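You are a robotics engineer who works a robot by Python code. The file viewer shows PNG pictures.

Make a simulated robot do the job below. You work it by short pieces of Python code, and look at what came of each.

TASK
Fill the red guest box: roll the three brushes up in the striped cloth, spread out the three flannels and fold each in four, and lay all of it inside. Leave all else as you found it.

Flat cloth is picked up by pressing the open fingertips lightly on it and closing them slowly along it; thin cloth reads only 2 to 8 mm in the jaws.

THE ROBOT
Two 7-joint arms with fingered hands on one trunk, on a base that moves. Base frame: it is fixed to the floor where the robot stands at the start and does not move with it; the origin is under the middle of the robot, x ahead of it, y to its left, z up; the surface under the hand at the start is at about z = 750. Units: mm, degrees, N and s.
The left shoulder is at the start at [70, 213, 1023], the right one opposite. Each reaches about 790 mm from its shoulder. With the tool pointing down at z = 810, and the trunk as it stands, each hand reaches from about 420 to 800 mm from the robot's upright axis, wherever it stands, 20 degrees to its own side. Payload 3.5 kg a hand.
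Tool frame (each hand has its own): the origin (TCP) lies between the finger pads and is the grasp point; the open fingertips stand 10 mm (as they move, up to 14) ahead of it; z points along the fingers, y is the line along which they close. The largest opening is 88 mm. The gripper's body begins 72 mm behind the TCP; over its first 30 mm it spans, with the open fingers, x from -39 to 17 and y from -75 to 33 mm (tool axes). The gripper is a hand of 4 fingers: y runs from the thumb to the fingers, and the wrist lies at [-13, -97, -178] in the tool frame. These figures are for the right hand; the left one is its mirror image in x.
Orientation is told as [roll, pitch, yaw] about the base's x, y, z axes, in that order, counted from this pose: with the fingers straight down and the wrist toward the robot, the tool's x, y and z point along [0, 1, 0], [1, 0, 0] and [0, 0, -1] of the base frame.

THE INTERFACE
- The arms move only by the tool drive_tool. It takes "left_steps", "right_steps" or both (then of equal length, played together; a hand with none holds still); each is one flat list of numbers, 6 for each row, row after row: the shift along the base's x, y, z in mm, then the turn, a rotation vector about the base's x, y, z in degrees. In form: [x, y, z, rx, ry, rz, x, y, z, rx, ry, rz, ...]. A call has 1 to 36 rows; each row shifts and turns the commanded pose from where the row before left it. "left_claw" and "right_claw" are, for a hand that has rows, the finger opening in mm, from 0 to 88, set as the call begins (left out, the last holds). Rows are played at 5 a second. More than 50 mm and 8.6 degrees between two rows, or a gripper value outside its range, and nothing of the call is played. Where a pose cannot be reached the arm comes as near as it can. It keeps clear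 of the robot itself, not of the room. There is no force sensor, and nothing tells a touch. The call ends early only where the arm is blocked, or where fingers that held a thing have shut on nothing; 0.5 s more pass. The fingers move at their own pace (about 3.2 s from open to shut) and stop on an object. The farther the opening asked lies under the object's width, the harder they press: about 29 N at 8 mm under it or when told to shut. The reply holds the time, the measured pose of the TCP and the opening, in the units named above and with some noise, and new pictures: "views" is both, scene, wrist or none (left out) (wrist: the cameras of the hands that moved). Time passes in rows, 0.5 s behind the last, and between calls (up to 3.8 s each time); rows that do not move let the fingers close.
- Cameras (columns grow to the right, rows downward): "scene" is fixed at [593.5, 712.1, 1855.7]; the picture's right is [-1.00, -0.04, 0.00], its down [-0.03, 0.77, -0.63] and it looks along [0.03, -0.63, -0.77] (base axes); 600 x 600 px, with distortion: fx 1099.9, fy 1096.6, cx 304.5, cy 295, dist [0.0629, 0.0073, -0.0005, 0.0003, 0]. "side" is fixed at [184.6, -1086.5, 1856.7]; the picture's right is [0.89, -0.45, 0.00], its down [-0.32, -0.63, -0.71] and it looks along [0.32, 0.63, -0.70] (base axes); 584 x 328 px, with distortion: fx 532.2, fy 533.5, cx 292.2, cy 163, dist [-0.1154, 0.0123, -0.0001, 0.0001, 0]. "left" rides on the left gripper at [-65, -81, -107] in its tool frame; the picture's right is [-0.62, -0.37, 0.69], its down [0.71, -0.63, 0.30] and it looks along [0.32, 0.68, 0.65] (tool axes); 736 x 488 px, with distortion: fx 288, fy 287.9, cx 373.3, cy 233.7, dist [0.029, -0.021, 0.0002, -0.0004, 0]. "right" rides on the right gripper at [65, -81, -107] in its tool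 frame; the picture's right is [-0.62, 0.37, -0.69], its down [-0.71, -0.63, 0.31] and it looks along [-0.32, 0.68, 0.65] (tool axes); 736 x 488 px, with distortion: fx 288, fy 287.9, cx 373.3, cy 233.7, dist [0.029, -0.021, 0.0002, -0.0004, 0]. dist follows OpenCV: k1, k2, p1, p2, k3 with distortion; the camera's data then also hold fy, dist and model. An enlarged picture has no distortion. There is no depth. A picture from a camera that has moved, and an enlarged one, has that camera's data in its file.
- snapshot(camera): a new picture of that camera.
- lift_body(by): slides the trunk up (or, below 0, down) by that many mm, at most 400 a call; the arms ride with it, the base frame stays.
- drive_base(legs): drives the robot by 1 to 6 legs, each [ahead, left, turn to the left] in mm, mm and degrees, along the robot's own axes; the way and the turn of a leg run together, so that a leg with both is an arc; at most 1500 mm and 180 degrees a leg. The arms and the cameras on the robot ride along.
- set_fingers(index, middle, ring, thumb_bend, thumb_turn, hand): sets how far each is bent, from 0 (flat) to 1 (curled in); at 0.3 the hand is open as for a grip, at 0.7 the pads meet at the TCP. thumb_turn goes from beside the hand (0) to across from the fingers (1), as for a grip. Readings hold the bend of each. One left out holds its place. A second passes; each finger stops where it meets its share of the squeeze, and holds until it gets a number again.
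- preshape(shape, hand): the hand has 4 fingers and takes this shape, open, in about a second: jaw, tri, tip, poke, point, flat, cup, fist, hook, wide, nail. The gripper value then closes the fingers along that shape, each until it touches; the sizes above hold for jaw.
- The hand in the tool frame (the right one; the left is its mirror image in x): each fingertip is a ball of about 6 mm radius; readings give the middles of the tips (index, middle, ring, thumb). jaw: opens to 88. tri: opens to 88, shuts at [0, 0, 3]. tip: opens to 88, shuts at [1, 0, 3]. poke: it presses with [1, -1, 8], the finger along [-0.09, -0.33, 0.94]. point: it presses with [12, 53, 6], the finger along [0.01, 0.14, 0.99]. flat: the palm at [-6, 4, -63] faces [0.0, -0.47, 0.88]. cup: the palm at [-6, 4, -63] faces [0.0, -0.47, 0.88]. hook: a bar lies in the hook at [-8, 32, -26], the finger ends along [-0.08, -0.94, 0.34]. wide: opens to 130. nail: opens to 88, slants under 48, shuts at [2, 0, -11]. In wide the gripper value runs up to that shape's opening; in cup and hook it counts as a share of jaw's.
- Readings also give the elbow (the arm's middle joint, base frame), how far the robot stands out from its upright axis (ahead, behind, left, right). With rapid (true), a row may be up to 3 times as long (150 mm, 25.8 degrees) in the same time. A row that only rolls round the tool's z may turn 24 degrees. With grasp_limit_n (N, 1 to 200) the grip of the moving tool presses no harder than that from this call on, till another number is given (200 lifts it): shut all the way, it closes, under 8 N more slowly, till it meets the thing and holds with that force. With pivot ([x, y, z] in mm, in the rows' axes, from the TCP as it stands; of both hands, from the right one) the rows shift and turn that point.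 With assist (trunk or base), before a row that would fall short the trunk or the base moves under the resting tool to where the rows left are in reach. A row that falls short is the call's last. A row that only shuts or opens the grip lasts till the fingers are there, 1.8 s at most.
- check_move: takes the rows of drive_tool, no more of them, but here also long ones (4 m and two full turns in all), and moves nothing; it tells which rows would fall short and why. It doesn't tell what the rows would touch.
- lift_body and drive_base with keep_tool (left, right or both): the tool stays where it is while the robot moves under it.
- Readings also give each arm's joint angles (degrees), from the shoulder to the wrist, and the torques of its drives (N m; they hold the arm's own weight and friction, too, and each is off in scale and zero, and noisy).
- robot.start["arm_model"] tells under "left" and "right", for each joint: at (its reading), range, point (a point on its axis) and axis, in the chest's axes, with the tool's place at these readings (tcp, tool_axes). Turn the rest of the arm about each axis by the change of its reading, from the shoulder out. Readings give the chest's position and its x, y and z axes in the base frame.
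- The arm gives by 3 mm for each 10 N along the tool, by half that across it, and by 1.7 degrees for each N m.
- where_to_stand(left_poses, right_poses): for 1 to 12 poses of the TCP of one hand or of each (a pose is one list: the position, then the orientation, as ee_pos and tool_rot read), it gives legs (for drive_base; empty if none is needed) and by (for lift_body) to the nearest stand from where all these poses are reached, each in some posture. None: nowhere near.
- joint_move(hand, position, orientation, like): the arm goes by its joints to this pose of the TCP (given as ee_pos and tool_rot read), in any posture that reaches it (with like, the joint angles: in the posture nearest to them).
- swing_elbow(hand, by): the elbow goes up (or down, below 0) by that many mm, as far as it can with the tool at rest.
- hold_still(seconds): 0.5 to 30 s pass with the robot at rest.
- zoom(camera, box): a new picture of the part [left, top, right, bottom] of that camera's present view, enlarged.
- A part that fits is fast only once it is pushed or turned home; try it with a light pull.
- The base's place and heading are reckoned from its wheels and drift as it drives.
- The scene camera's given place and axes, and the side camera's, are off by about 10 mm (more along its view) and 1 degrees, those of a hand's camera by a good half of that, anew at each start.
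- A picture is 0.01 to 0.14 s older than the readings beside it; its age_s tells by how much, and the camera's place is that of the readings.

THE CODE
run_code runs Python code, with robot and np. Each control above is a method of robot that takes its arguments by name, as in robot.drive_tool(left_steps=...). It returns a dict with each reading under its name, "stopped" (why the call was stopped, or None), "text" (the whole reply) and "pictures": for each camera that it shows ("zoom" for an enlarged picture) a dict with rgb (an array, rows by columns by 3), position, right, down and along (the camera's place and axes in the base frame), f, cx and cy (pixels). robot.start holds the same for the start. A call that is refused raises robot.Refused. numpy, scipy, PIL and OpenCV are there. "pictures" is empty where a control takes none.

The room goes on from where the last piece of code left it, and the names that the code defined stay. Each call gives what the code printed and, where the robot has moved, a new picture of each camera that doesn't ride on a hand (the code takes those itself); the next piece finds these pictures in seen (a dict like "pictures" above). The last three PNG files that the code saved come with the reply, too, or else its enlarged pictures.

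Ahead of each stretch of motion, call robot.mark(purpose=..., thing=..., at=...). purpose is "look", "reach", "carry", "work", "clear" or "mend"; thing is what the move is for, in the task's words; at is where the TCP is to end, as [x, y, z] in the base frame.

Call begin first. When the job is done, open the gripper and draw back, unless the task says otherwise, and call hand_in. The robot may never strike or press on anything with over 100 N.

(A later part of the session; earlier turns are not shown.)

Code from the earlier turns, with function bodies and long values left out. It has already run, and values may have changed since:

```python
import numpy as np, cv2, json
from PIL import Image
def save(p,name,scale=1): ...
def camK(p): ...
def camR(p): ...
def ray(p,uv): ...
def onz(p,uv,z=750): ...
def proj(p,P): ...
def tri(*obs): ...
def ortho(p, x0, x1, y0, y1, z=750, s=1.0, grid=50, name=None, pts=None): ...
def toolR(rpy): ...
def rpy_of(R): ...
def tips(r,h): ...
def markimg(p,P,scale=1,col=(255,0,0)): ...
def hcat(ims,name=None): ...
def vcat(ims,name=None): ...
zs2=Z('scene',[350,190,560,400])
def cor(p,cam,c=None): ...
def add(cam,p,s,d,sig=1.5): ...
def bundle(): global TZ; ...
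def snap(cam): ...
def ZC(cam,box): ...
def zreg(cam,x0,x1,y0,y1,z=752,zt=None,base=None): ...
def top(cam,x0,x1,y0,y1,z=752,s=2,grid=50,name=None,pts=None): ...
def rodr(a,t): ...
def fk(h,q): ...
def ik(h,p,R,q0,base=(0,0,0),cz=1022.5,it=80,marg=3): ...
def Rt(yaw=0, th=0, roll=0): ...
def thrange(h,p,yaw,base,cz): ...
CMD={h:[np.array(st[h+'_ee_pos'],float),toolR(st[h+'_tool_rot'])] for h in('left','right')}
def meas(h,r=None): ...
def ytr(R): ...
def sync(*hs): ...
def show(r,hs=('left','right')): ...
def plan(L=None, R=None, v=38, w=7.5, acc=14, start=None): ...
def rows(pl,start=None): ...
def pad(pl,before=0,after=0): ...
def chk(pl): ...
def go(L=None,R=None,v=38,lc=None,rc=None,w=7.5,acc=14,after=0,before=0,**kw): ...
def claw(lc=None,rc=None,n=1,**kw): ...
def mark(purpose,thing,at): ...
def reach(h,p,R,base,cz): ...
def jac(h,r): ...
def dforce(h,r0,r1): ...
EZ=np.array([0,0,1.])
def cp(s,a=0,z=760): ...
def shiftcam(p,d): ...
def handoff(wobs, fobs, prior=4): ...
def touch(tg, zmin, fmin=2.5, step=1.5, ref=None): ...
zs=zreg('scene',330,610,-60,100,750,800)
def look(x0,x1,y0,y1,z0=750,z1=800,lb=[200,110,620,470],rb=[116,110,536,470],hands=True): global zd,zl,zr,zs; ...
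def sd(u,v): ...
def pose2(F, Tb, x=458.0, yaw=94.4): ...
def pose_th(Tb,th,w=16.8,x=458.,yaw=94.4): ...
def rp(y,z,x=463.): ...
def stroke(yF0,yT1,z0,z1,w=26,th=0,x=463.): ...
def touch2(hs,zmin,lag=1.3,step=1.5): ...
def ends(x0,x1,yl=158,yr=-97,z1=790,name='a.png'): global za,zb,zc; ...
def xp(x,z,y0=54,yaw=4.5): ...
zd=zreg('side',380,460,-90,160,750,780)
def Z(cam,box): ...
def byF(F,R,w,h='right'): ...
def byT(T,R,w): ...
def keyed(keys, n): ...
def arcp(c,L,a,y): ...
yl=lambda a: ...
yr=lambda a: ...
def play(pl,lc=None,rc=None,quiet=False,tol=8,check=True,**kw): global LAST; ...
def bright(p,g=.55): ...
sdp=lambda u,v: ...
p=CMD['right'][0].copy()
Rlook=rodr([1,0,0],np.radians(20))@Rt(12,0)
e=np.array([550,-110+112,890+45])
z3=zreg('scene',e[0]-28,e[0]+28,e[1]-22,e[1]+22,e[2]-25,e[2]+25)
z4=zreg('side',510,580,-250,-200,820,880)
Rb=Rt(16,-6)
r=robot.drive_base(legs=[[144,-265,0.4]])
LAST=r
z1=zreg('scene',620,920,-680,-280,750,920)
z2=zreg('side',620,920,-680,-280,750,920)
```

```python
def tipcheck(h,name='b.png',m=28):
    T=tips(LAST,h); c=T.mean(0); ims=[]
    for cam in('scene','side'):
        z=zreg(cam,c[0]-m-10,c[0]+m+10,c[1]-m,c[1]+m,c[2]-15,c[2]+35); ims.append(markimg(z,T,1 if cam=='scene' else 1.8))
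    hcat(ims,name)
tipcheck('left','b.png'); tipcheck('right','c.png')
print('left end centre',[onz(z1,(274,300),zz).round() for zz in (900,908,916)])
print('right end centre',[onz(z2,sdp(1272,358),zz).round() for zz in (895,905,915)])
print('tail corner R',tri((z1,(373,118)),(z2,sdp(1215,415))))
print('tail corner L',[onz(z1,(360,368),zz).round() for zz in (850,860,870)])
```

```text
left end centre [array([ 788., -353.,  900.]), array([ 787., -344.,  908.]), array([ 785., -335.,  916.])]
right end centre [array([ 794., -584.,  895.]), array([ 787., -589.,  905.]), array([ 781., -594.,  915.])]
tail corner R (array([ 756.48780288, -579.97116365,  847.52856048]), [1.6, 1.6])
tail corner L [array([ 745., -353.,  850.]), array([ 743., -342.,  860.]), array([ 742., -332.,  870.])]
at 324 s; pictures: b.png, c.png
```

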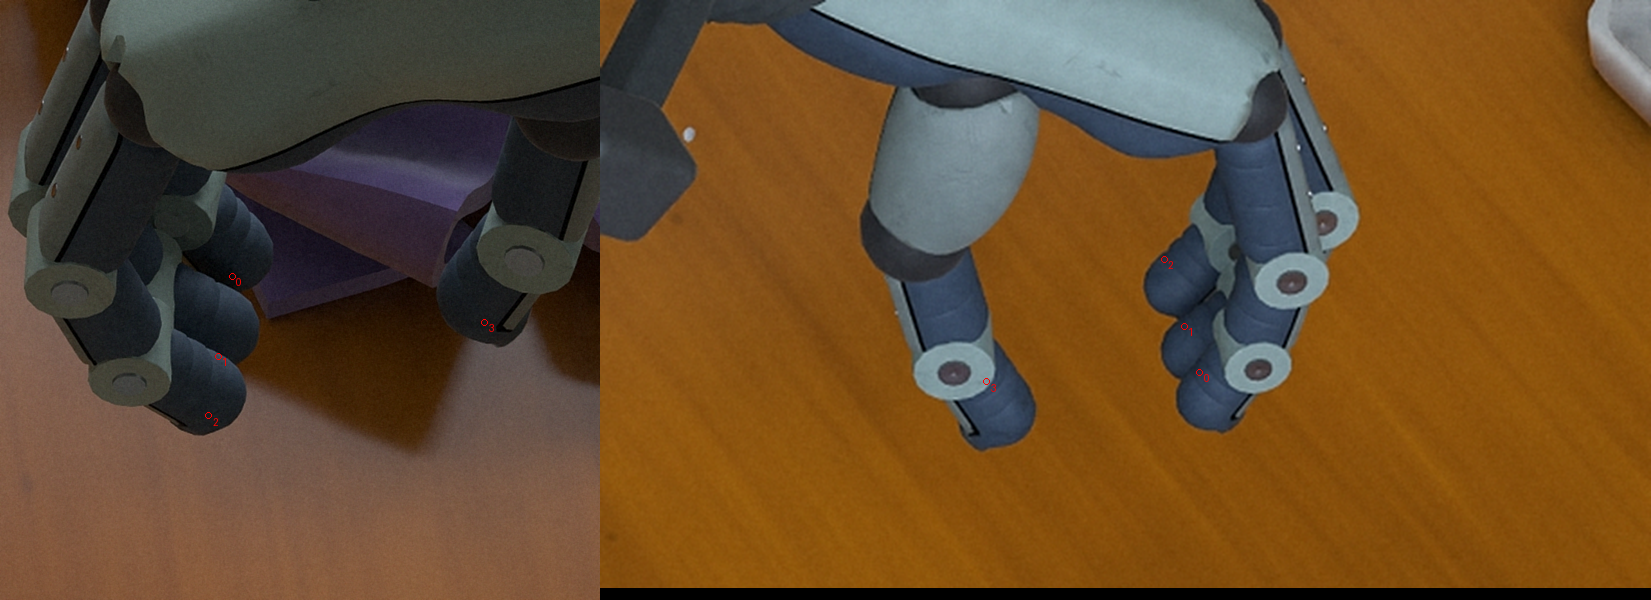

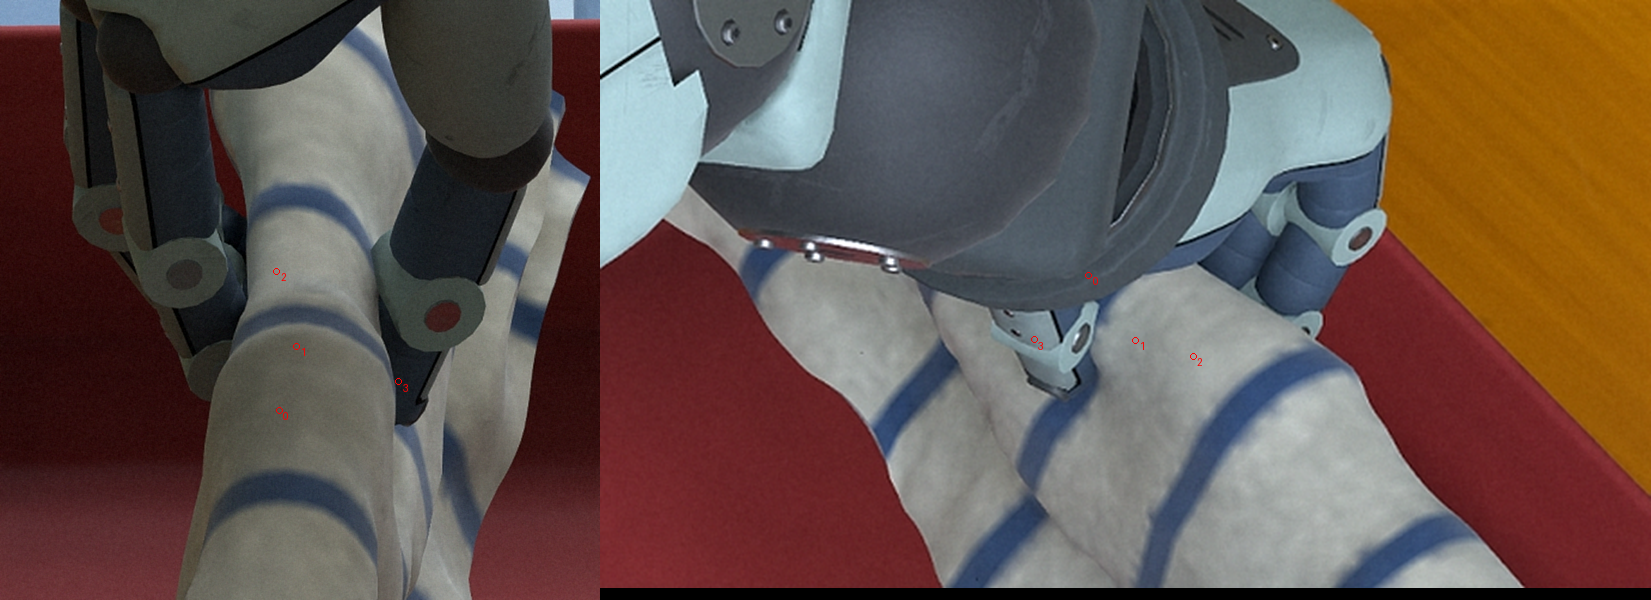

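```python
Rb=Rt(17,-14)
pl=plan(R=[([845,-466,865],Rt(17,-12)),([860,-467,815],Rb),([855,-467,799],Rb),([838,-467,783],Rb),([826,-467,772],Rb)],v=[24,16,9,9,7],acc=8)
play(pl)
touch2(['right'],762,lag=1.0)
def boxlook(x0=770,x1=900,name='a.png'):
    global z1,z2
    z1=zreg('scene',x0,x1,-620,-330,752,800); z2=zreg('side',x0,x1,-620,-330,752,800)
    hcat([z1,Image.fromarray(z2['rgb']).resize((1168,int(z2['rgb'].shape[0]*2)),Image.LANCZOS)],name)
boxlook()
z3=zreg('scene',795,865,-365,-335,752,795); z4=zreg('side',795,865,-605,-575,752,795)
hcat([bright(z3,.7),Image.fromarray(z4['rgb']).resize((876,490),Image.LANCZOS)],'b.png')
```

```text
t 327.7 stopped: None base [105.5, -185.3, -0.1] chest [108.2, -186.1, 1022.3]
  right [ 826.4 -467.3  774. ] ytr [ 17.  -14.2  -0. ] err [ 0.4 -0.3  2. ] w 0.0 q [98, 36, 52, 57, 13, -9, -67]
{'right': (772.0, 2.0)}
at 328 s; pictures: scene, side, a.png, b.png
```

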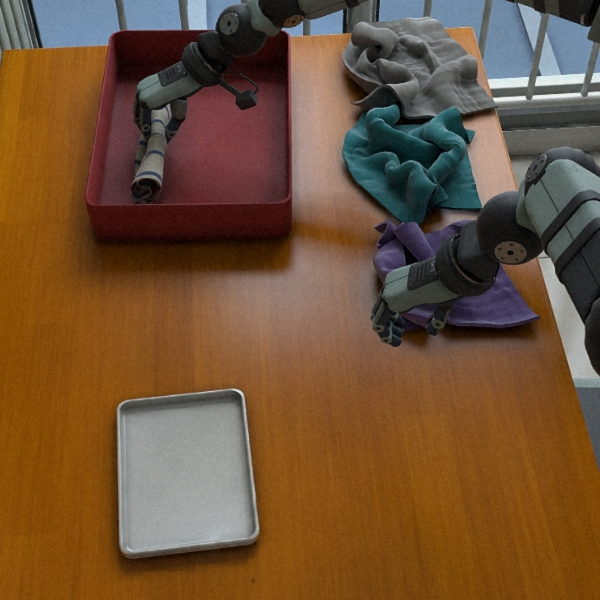

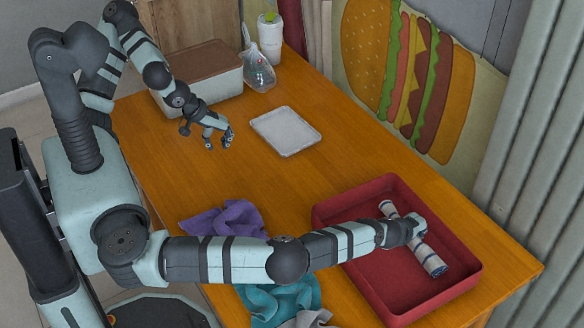

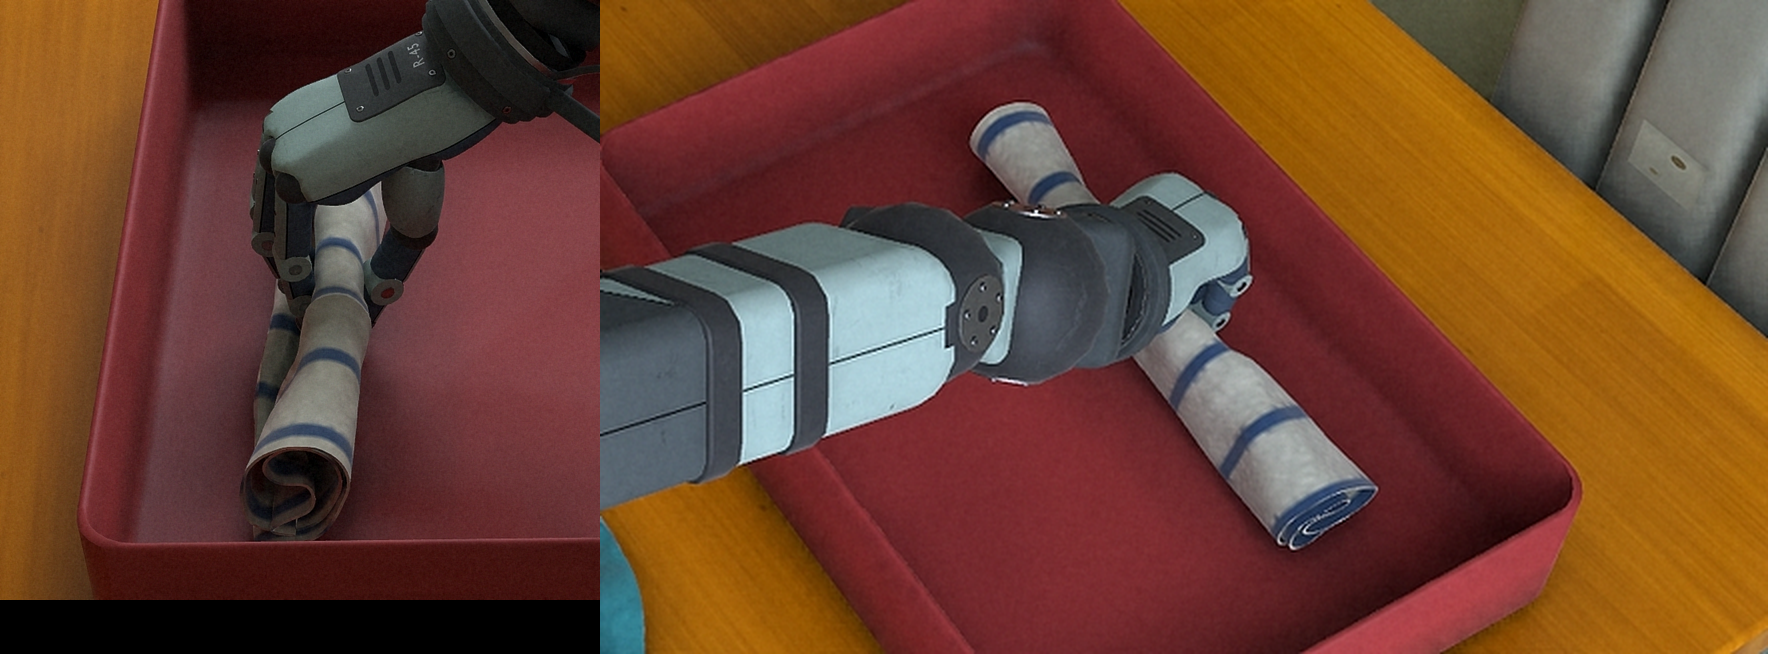

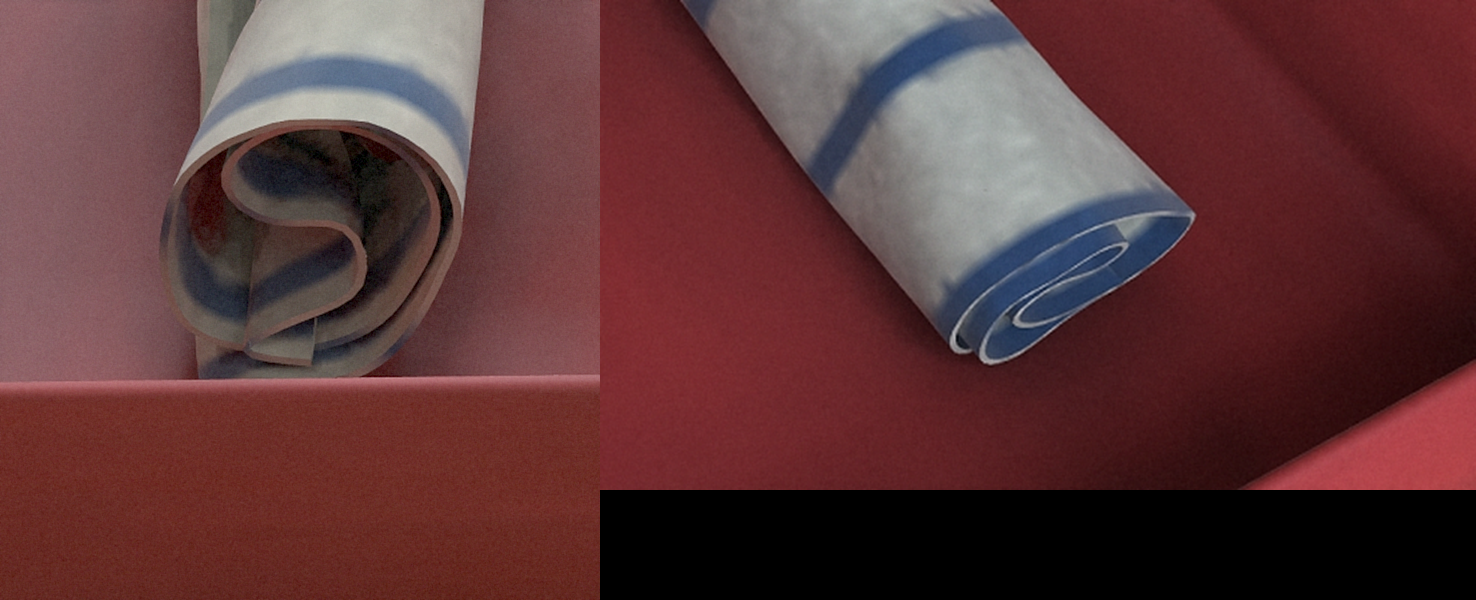

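```python
p=CMD['right'][0].copy()
mark('clear','roll of brushes',[800,-455,880])
keys=[(0,p,Rb),(3,p+EZ*2.5,Rt(17,-13)),(10,p+EZ*4.5,Rt(17,-8))]
play({'right':keyed(keys,10)},rc=46,grasp_limit_n=20,quiet=True)
print(LAST['right_width'])
p=CMD['right'][0].copy()
go(R=[(p+[-1,0,35],Rt(16,-7)),([770,-440,885],Rt(10,-3))],v=[14,26],acc=9)
boxlook()
z3=zreg('scene',795,865,-365,-335,752,795); z4=zreg('side',795,865,-605,-575,752,795)
hcat([bright(z3,.7),Image.fromarray(z4['rgb']).resize((876,490),Image.LANCZOS)],'b.png')
```

```text
44.9
t 332.3 stopped: None base [105.5, -185.3, -0.1] chest [108.4, -186.3, 1022.4]
  right [ 770.4 -440.8  884.9] ytr [10.  -3.1  0.1] err [ 0.4 -0.8 -0.1] w 44.9 q [119, 36, 54, 73, 43, -8, -56]
at 332 s; pictures: scene, side, a.png, b.png
```

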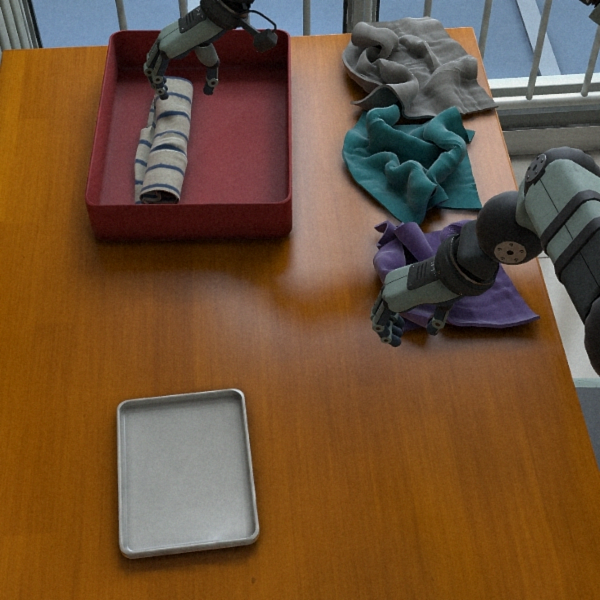

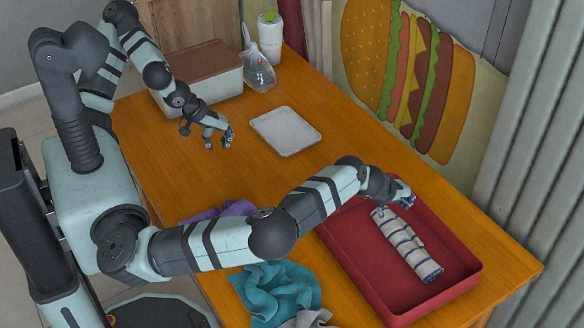

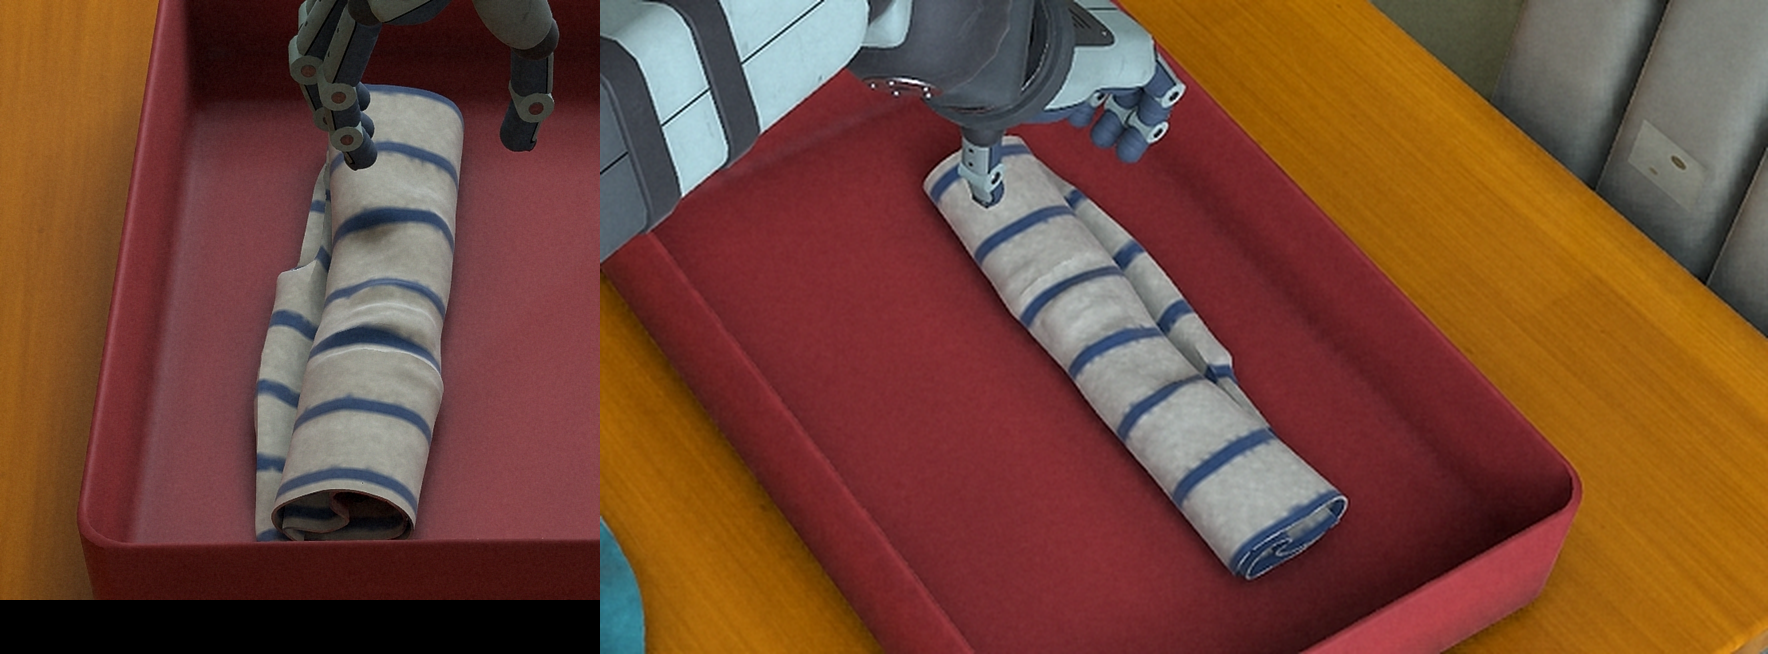

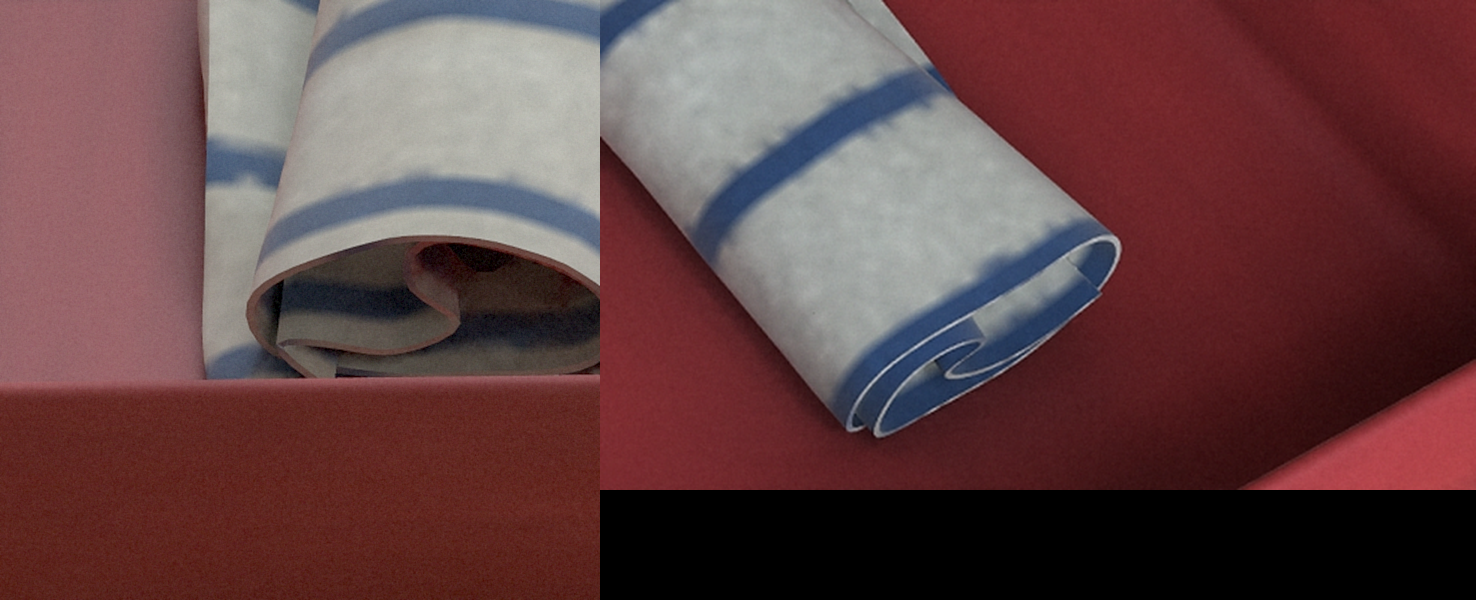

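```python
z1=zreg('scene',300,550,-340,-130,750,800); z2=zreg('scene',340,580,-570,-320,750,800); z3=zreg('scene',320,580,-750,-530,750,800)
hcat([bright(z1,.75),bright(z2,.75),bright(z3,.75)],'a.png')
hcat([snap('left'),snap('right')],'b.png')
top('scene',280,640,-760,-100,z=756,s=2.2,grid=50,name='c.png')
```

```text
at 332 s; pictures: a.png, b.png, c.png
```

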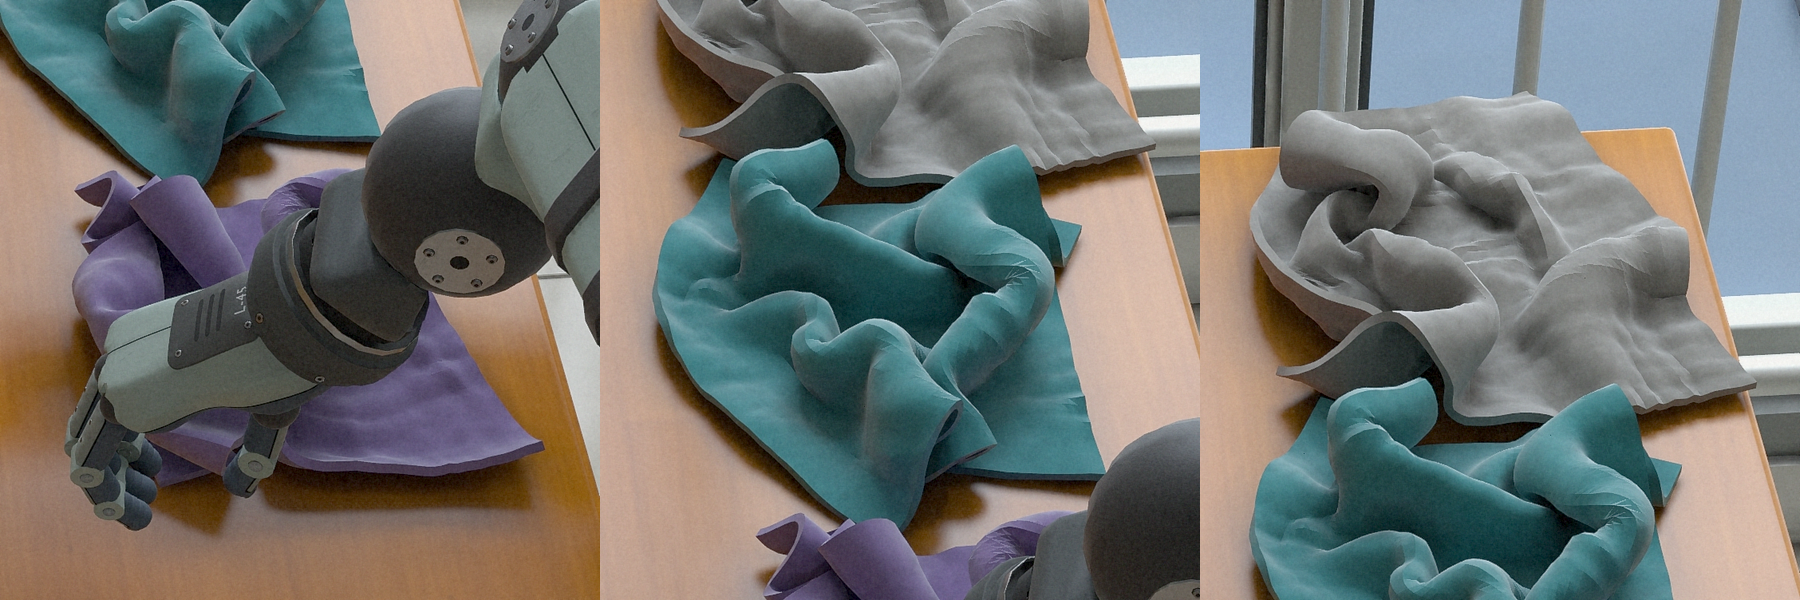

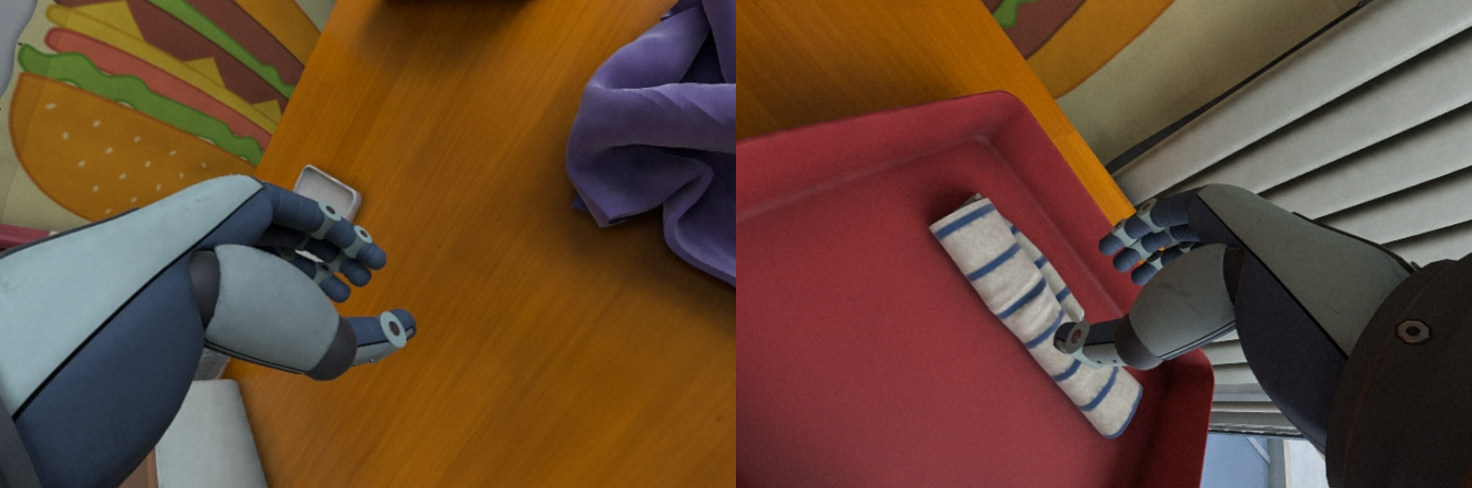

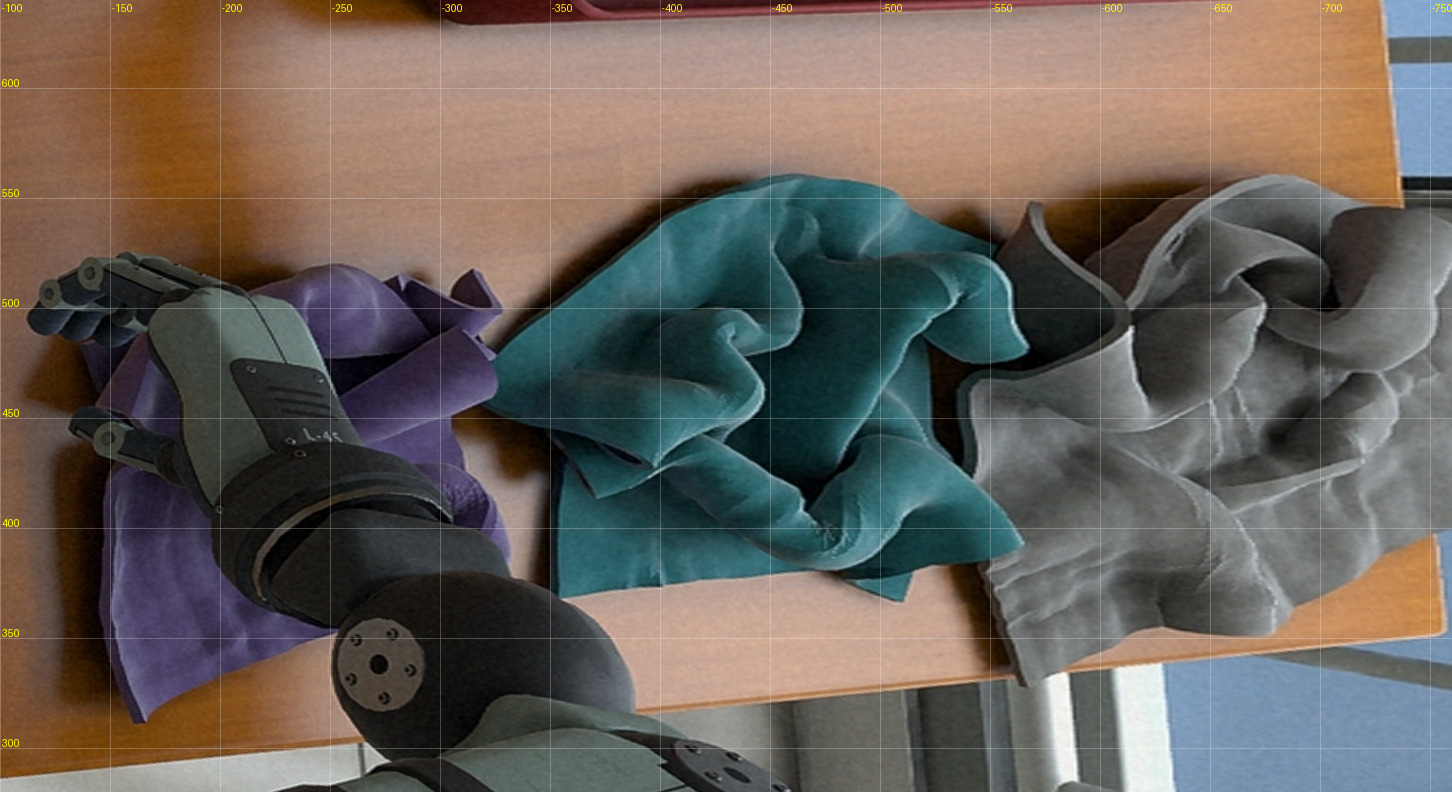

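```python
import os,glob
print(sorted([(round(os.path.getmtime(f))%100000,f) for f in glob.glob('*.png')]))
pics=[k for k,v in globals().items() if isinstance(v,dict) and 'rgb' in v]
out=[]
for k in pics:
    v=globals()[k]
    try:
        uv=proj(v,[[314,-153,770],[347,-323,755],[517,-314,758],[483,-144,749]]); H,Wd=v['rgb'].shape[:2]
        ins=((uv[:,0]>0)&(uv[:,0]<Wd)&(uv[:,1]>0)&(uv[:,1]<H)).sum()
        if ins>=2: out.append((k,int(ins),round(float(v['f'])),np.round(v['position']).tolist()))
    except Exception as e: pass
print(out)
```

```text
[(53083, 'l.png'), (53084, 'r.png'), (53109, 'z.png'), (61011, 'a.png'), (61014, 'b.png'), (61016, 'c.png')]
[('R0', 2, 288, [453.0, -129.0, 1090.0]), ('S0', 4, 1100, [594.0, 712.0, 1856.0]), ('D0', 4, 532, [185.0, -1086.0, 1857.0]), ('zs2', 4, 3135, [594.0, 712.0, 1856.0]), ('zd2', 4, 1154, [185.0, -1086.0, 1857.0]), ('cd', 4, 1154, [186.0, -1088.0, 1860.0]), ('zd3', 4, 507, [186.0, -1088.0, 1860.0]), ('zs4', 2, 2876, [590.0, 707.0, 1850.0]), ('S1', 4, 1100, [590.0, 707.0, 1850.0]), ('zl2', 2, 305, [508.0, 233.0, 1016.0]), ('zr', 2, 389, [456.0, 118.0, 916.0]), ('zl_', 2, 520, [493.0, 218.0, 951.0]), ('S', 4, 1100, [590.0, 707.0, 1850.0]), ('zl2s', 2, 305, [508.0, 229.0, 1016.0]), ('z1', 4, 3117, [590.0, 707.0, 1850.0]), ('z2', 2, 3557, [590.0, 707.0, 1850.0]), ('z5', 2, 288, [456.0, 118.0, 916.0])]
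at 332 s; pictures: none, as the robot has not moved
```

```python
def rr(h,p,yaw,th,b,cz=1022): return reach(h,np.array(p,float),Rt(yaw,th),b,cz)[0]
for bx in (-20,10,40):
    b=[bx,-150,0]
    for h,y,s in(('left',-25,-1),('right',-275,1)):
        print(bx,h,'near',[(x,yw,rr(h,[x,y,760],s*yw,0,b)) for x in (370,400) for yw in (0,25,45)],'far',[(x,th,rr(h,[x,y,770],0,th,b)) for x in (630,660) for th in (20,35,45)])
a=zs2; uv=proj(a,[[290,-120,750],[560,-340,800]]); print(uv)
im=Image.fromarray(a['rgb']); save(a,'a.png',2)
```

```text
-20 left near [(370, 0, 0.0), (370, 25, 0.1), (370, 45, 0.0), (400, 0, 0.0), (400, 25, 0.1), (400, 45, 0.0)] far [(630, 20, 0.1), (630, 35, 16.1), (630, 45, 44.4), (660, 20, 0.2), (660, 35, 40.1), (660, 45, 68.3)]
-20 right near [(370, 0, 0.0), (370, 25, 0.0), (370, 45, 0.0), (400, 0, 0.0), (400, 25, 0.0), (400, 45, 0.0)] far [(630, 20, 0.1), (630, 35, 15.5), (630, 45, 43.8), (660, 20, 0.2), (660, 35, 39.4), (660, 45, 67.7)]
10 left near [(370, 0, 19.9), (370, 25, 17.1), (370, 45, 1.8), (400, 0, 0.0), (400, 25, 0.1), (400, 45, 0.0)] far [(630, 20, 0.0), (630, 35, 0.1), (630, 45, 20.4), (660, 20, 0.1), (660, 35, 16.1), (660, 45, 44.4)]
10 right near [(370, 0, 19.8), (370, 25, 17.1), (370, 45, 1.8), (400, 0, 0.0), (400, 25, 0.0), (400, 45, 0.0)] far [(630, 20, 0.0), (630, 35, 0.1), (630, 45, 19.8), (660, 20, 0.1), (660, 35, 15.5), (660, 45, 43.8)]
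40 left near [(370, 0, 40.5), (370, 25, 39.2), (370, 45, 23.3), (400, 0, 19.9), (400, 25, 17.1), (400, 45, 1.8)] far [(630, 20, 0.3), (630, 35, 0.1), (630, 45, 0.1), (660, 20, 0.0), (660, 35, 0.1), (660, 45, 20.4)]
40 right near [(370, 0, 40.4), (370, 25, 39.2), (370, 45, 23.3), (400, 0, 19.8), (400, 25, 17.1), (400, 45, 1.8)] far [(630, 20, 0.0), (630, 35, 0.1), (630, 45, 0.1), (660, 20, 0.0), (660, 35, 0.1), (660, 45, 19.8)]
[[649.43015839 456.5776488 ]
 [ 42.74347545  -1.36216208]]
at 332 s; pictures: a.png
```

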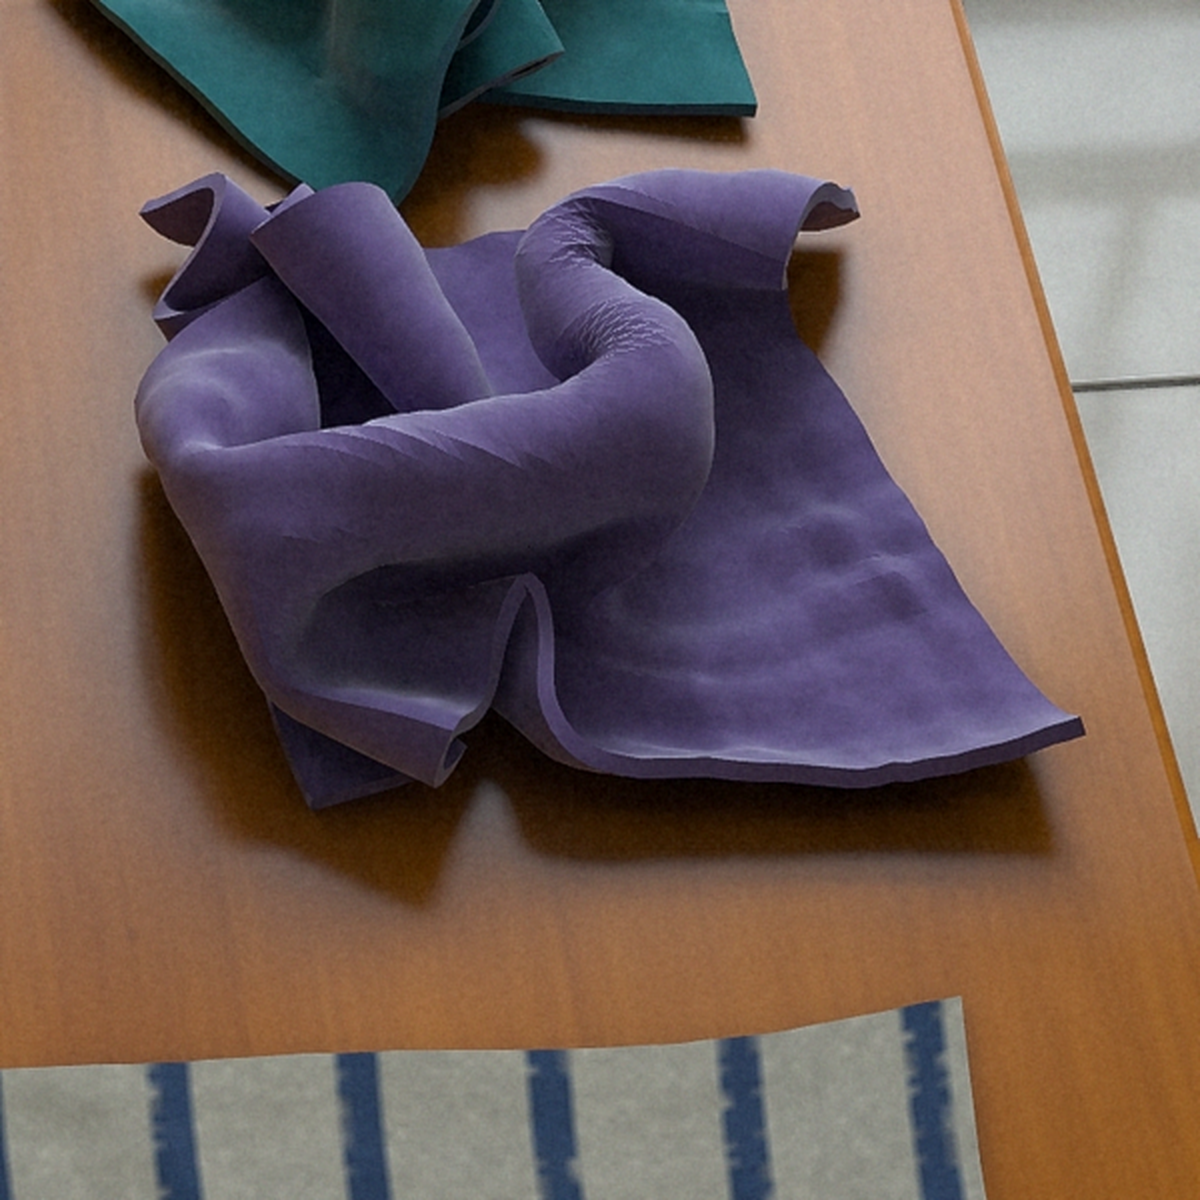

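```python
mark('reach','purple flannel',[334,-178,760])
r=robot.drive_base(legs=[[-180,18,0]]); LAST=r; print(r['stopped']); sync(); show(r,['left','right'])
cl=CMD['left'][0]; cr=CMD['right'][0]
pl=plan(L=[([318,-80,868],Rt(-10,2)),([325,-140,835],Rt(-10,0))],R=[([470,-385,868],Rt(14,-6)),([372,-335,845],Rt(18,-10))],v=[36,28])
play(pl,lc=28,rc=30)
zl=snap('left'); zr=snap('right'); hcat([bright(zl,.7),bright(zr,.7)],'a.png')
look(290,540,-350,-130,750,800,hands=False)
```

```text
None
t 334.5 stopped: None base [-77.1, -166.1, -0.3] chest [-71.6, -167.9, 1022.5]
  left [304.3 -21.3 885.1] ytr [-8.8  5.   0.1] err [0. 0. 0.] w 24.9 q [138, 42, 69, 144, 70, 2, 2]
  right [ 590.1 -423.1  884.5] ytr [ 9.9 -3.   0.1] err [0. 0. 0.] w 44.9 q [119, 36, 54, 73, 42, -8, -56]
t 337.4 stopped: None base [-77.2, -166.1, -0.3] chest [-72.8, -168.6, 1022.8]
  left [ 324.3 -139.6  835.3] ytr [-9.9  0.1  0.1] err [-0.7  0.4  0.3] w 28.1 q [127, 12, 69, 133, 69, 17, 20]
  right [ 370.5 -335.9  846. ] ytr [17.9 -9.9  0.2] err [-1.5 -0.9  1. ] w 30.7 q [130, 55, 53, 139, 48, 28, -33]
at 337 s; pictures: scene, side, a.png, b.png
```

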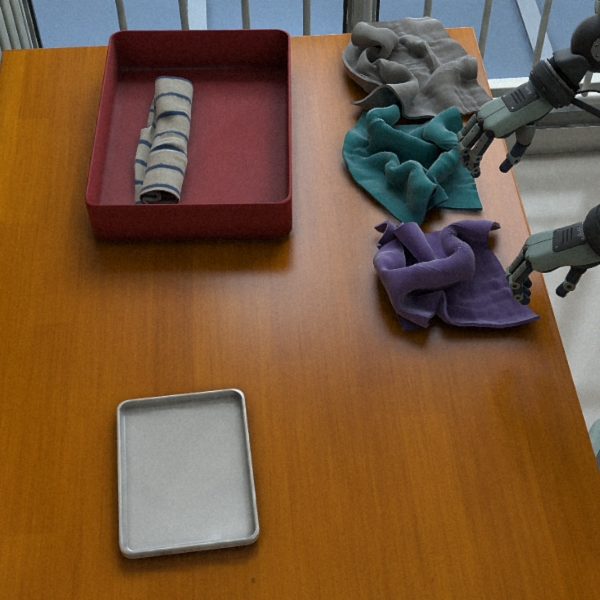

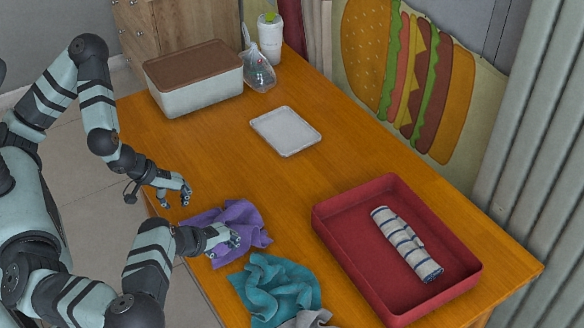

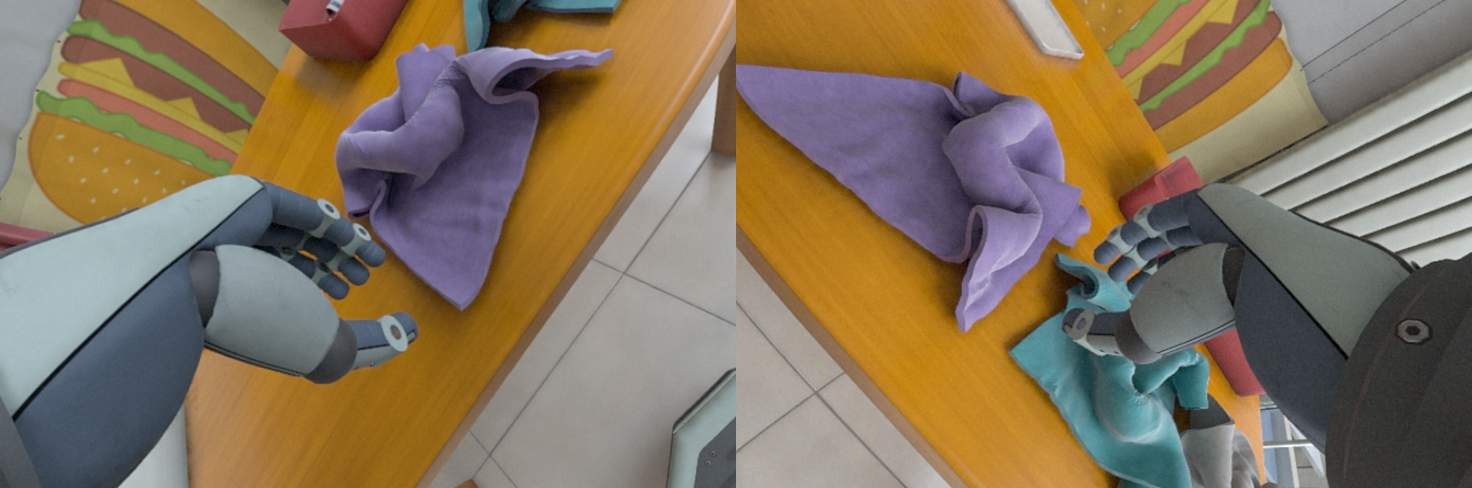

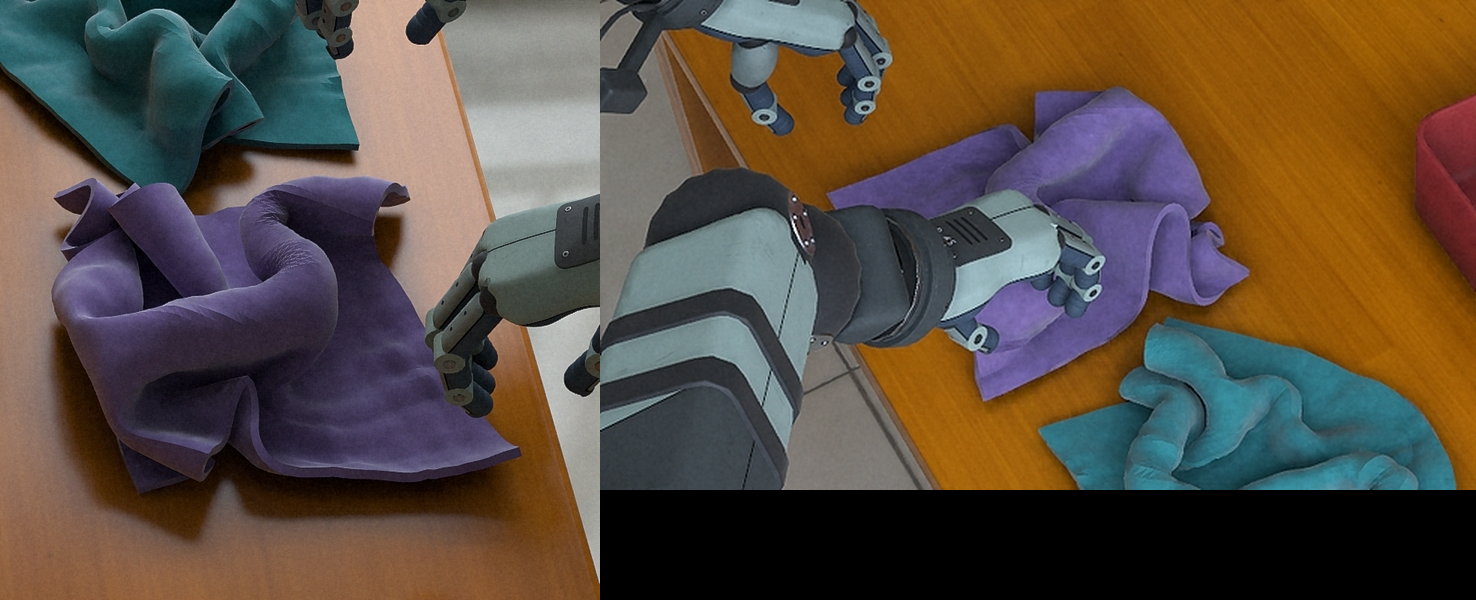

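```python
def tr(*a):
    p,e=tri(*a); return p.round(1),e
print('A',tr((zl,(462,309)),(zs,(520,455)),(zd,sd(829,193))))
print('B',tr((zl,(611,53)),(zr,(228,331)),(zs,(410,198)),(zd,sd(984,400))))
print('B fixed cams',tr((zs,(410,198)),(zd,sd(984,400))))
print('ridge top',tr((zl,(488,95)),(zr,(242,208))))
print('Z foot',tr((zl,(536,98)),(zr,(228,262))))
print('leg mid',tr((zl,(560,55)),(zr,(228,283))))
print('edge AD', [onz(zs,(400,470),z).round() for z in (755,760)], tr((zl,(385,240)),(zs,(300,470))))
print('edge AB', [onz(zl,(495,255),z).round() for z in (752,758)], [onz(zl,(520,180),z).round() for z in (752,758)])
z=zreg('right',335,410,-340,-270,750,790); z_=zreg('left',305,370,-210,-140,750,780); hcat([bright(z_,.7),bright(z,.7)],'a.png')
```

```text
A (array([ 315.3, -148.3,  769.4]), [4.0, 1.7, 3.4])
B (array([ 348.1, -320.7,  753.8]), [2.5, 1.4, 2.7, 2.4])
B fixed cams (array([ 346.3, -322. ,  751.9]), [1.2, 1.2])
ridge top (array([ 375.6, -259.9,  795.7]), [0.2, 0.2])
Z foot (array([ 371. , -281.9,  760.8]), [0.4, 0.4])
leg mid (array([ 352.4, -294.8,  784.8]), [3.9, 3.9])
edge AD [array([ 366., -152.,  755.]), array([ 367., -148.,  760.])] (array([ 410.9, -140.2,  766. ]), [2.5, 2.5])
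edge AB [array([ 330., -182.,  752.]), array([ 327., -182.,  758.])] [array([ 349., -231.,  752.]), array([ 345., -230.,  758.])]
at 337 s; pictures: a.png
```

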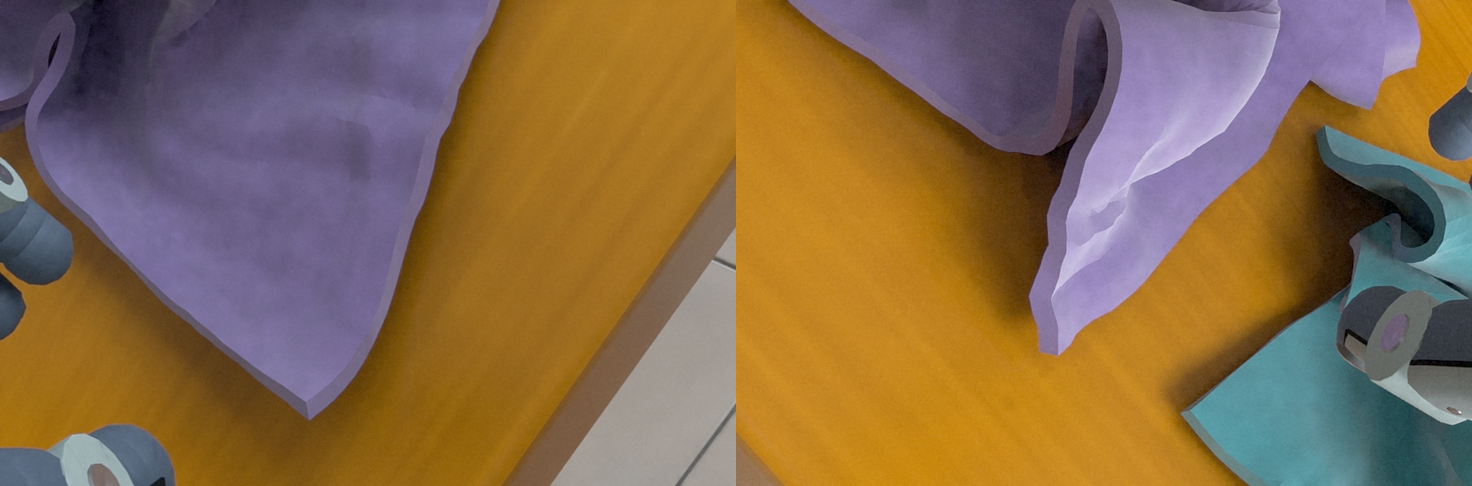

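```python
print('A by left cam',onz(zl,(462,309),769).round(1),'B by right cam',onz(zr,(228,331),751.5).round(1))
def cpose(tip,yaw,w,back=9,th=-5,z=762):
    d=np.array([np.cos(np.radians(yaw)),np.sin(np.radians(yaw)),0]); c=np.array([tip[0],tip[1],0.])+d*((w+13)/2-back); c[2]=z
    return c,Rt(yaw,th)
pA,RA=cpose(onz(zl,(462,309),769),-33,36); pB,RB=cpose(onz(zr,(228,331),751.5)+[0,-8,0],45,36)
print(pA,pB)
pl=plan(L=[(pA+[0,4,45],Rt(-28,-4)),(pA+[0,0,30],RA)],R=[(pB+[0,-6,55],Rt(38,-6)),(pB+[0,-4,36],RB)],v=[20,12],w=6)
play(pl,lc=36,rc=36)
def hl(name='a.png',g=.75,lb=[200,110,620,470],rb=[116,110,536,470]):
    global zl,zr
    zl=ZC('left',lb); zr=ZC('right',rb); hcat([bright(zl,g),bright(zr,g)],name)
hl(); look(290,440,-350,-130,750,800,hands=False)
```

```text
A by left cam [ 316.3 -144.   769. ] B by right cam [ 350.7 -320.4  751.5]
[ 329.27400257 -152.44905297  762.        ] [ 361.67908359 -317.46776946  762.        ]
t 339.4 stopped: None base [-77.2, -166.1, -0.3] chest [-72.6, -168.7, 1023.5]
  left [ 328.7 -150.7  791.9] ytr [-32.9  -5.1   0.2] err [-0.6  1.7 -0.1] w 35.1 q [114, 24, 64, 134, 50, 35, -20]
  right [ 360.7 -322.4  798.8] ytr [44.8 -5.2 -0.1] err [-1.  -0.9  0.8] w 35.7 q [120, 61, 52, 130, 32, 11, -73]
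at 339 s; pictures: scene, side, a.png, b.png
```

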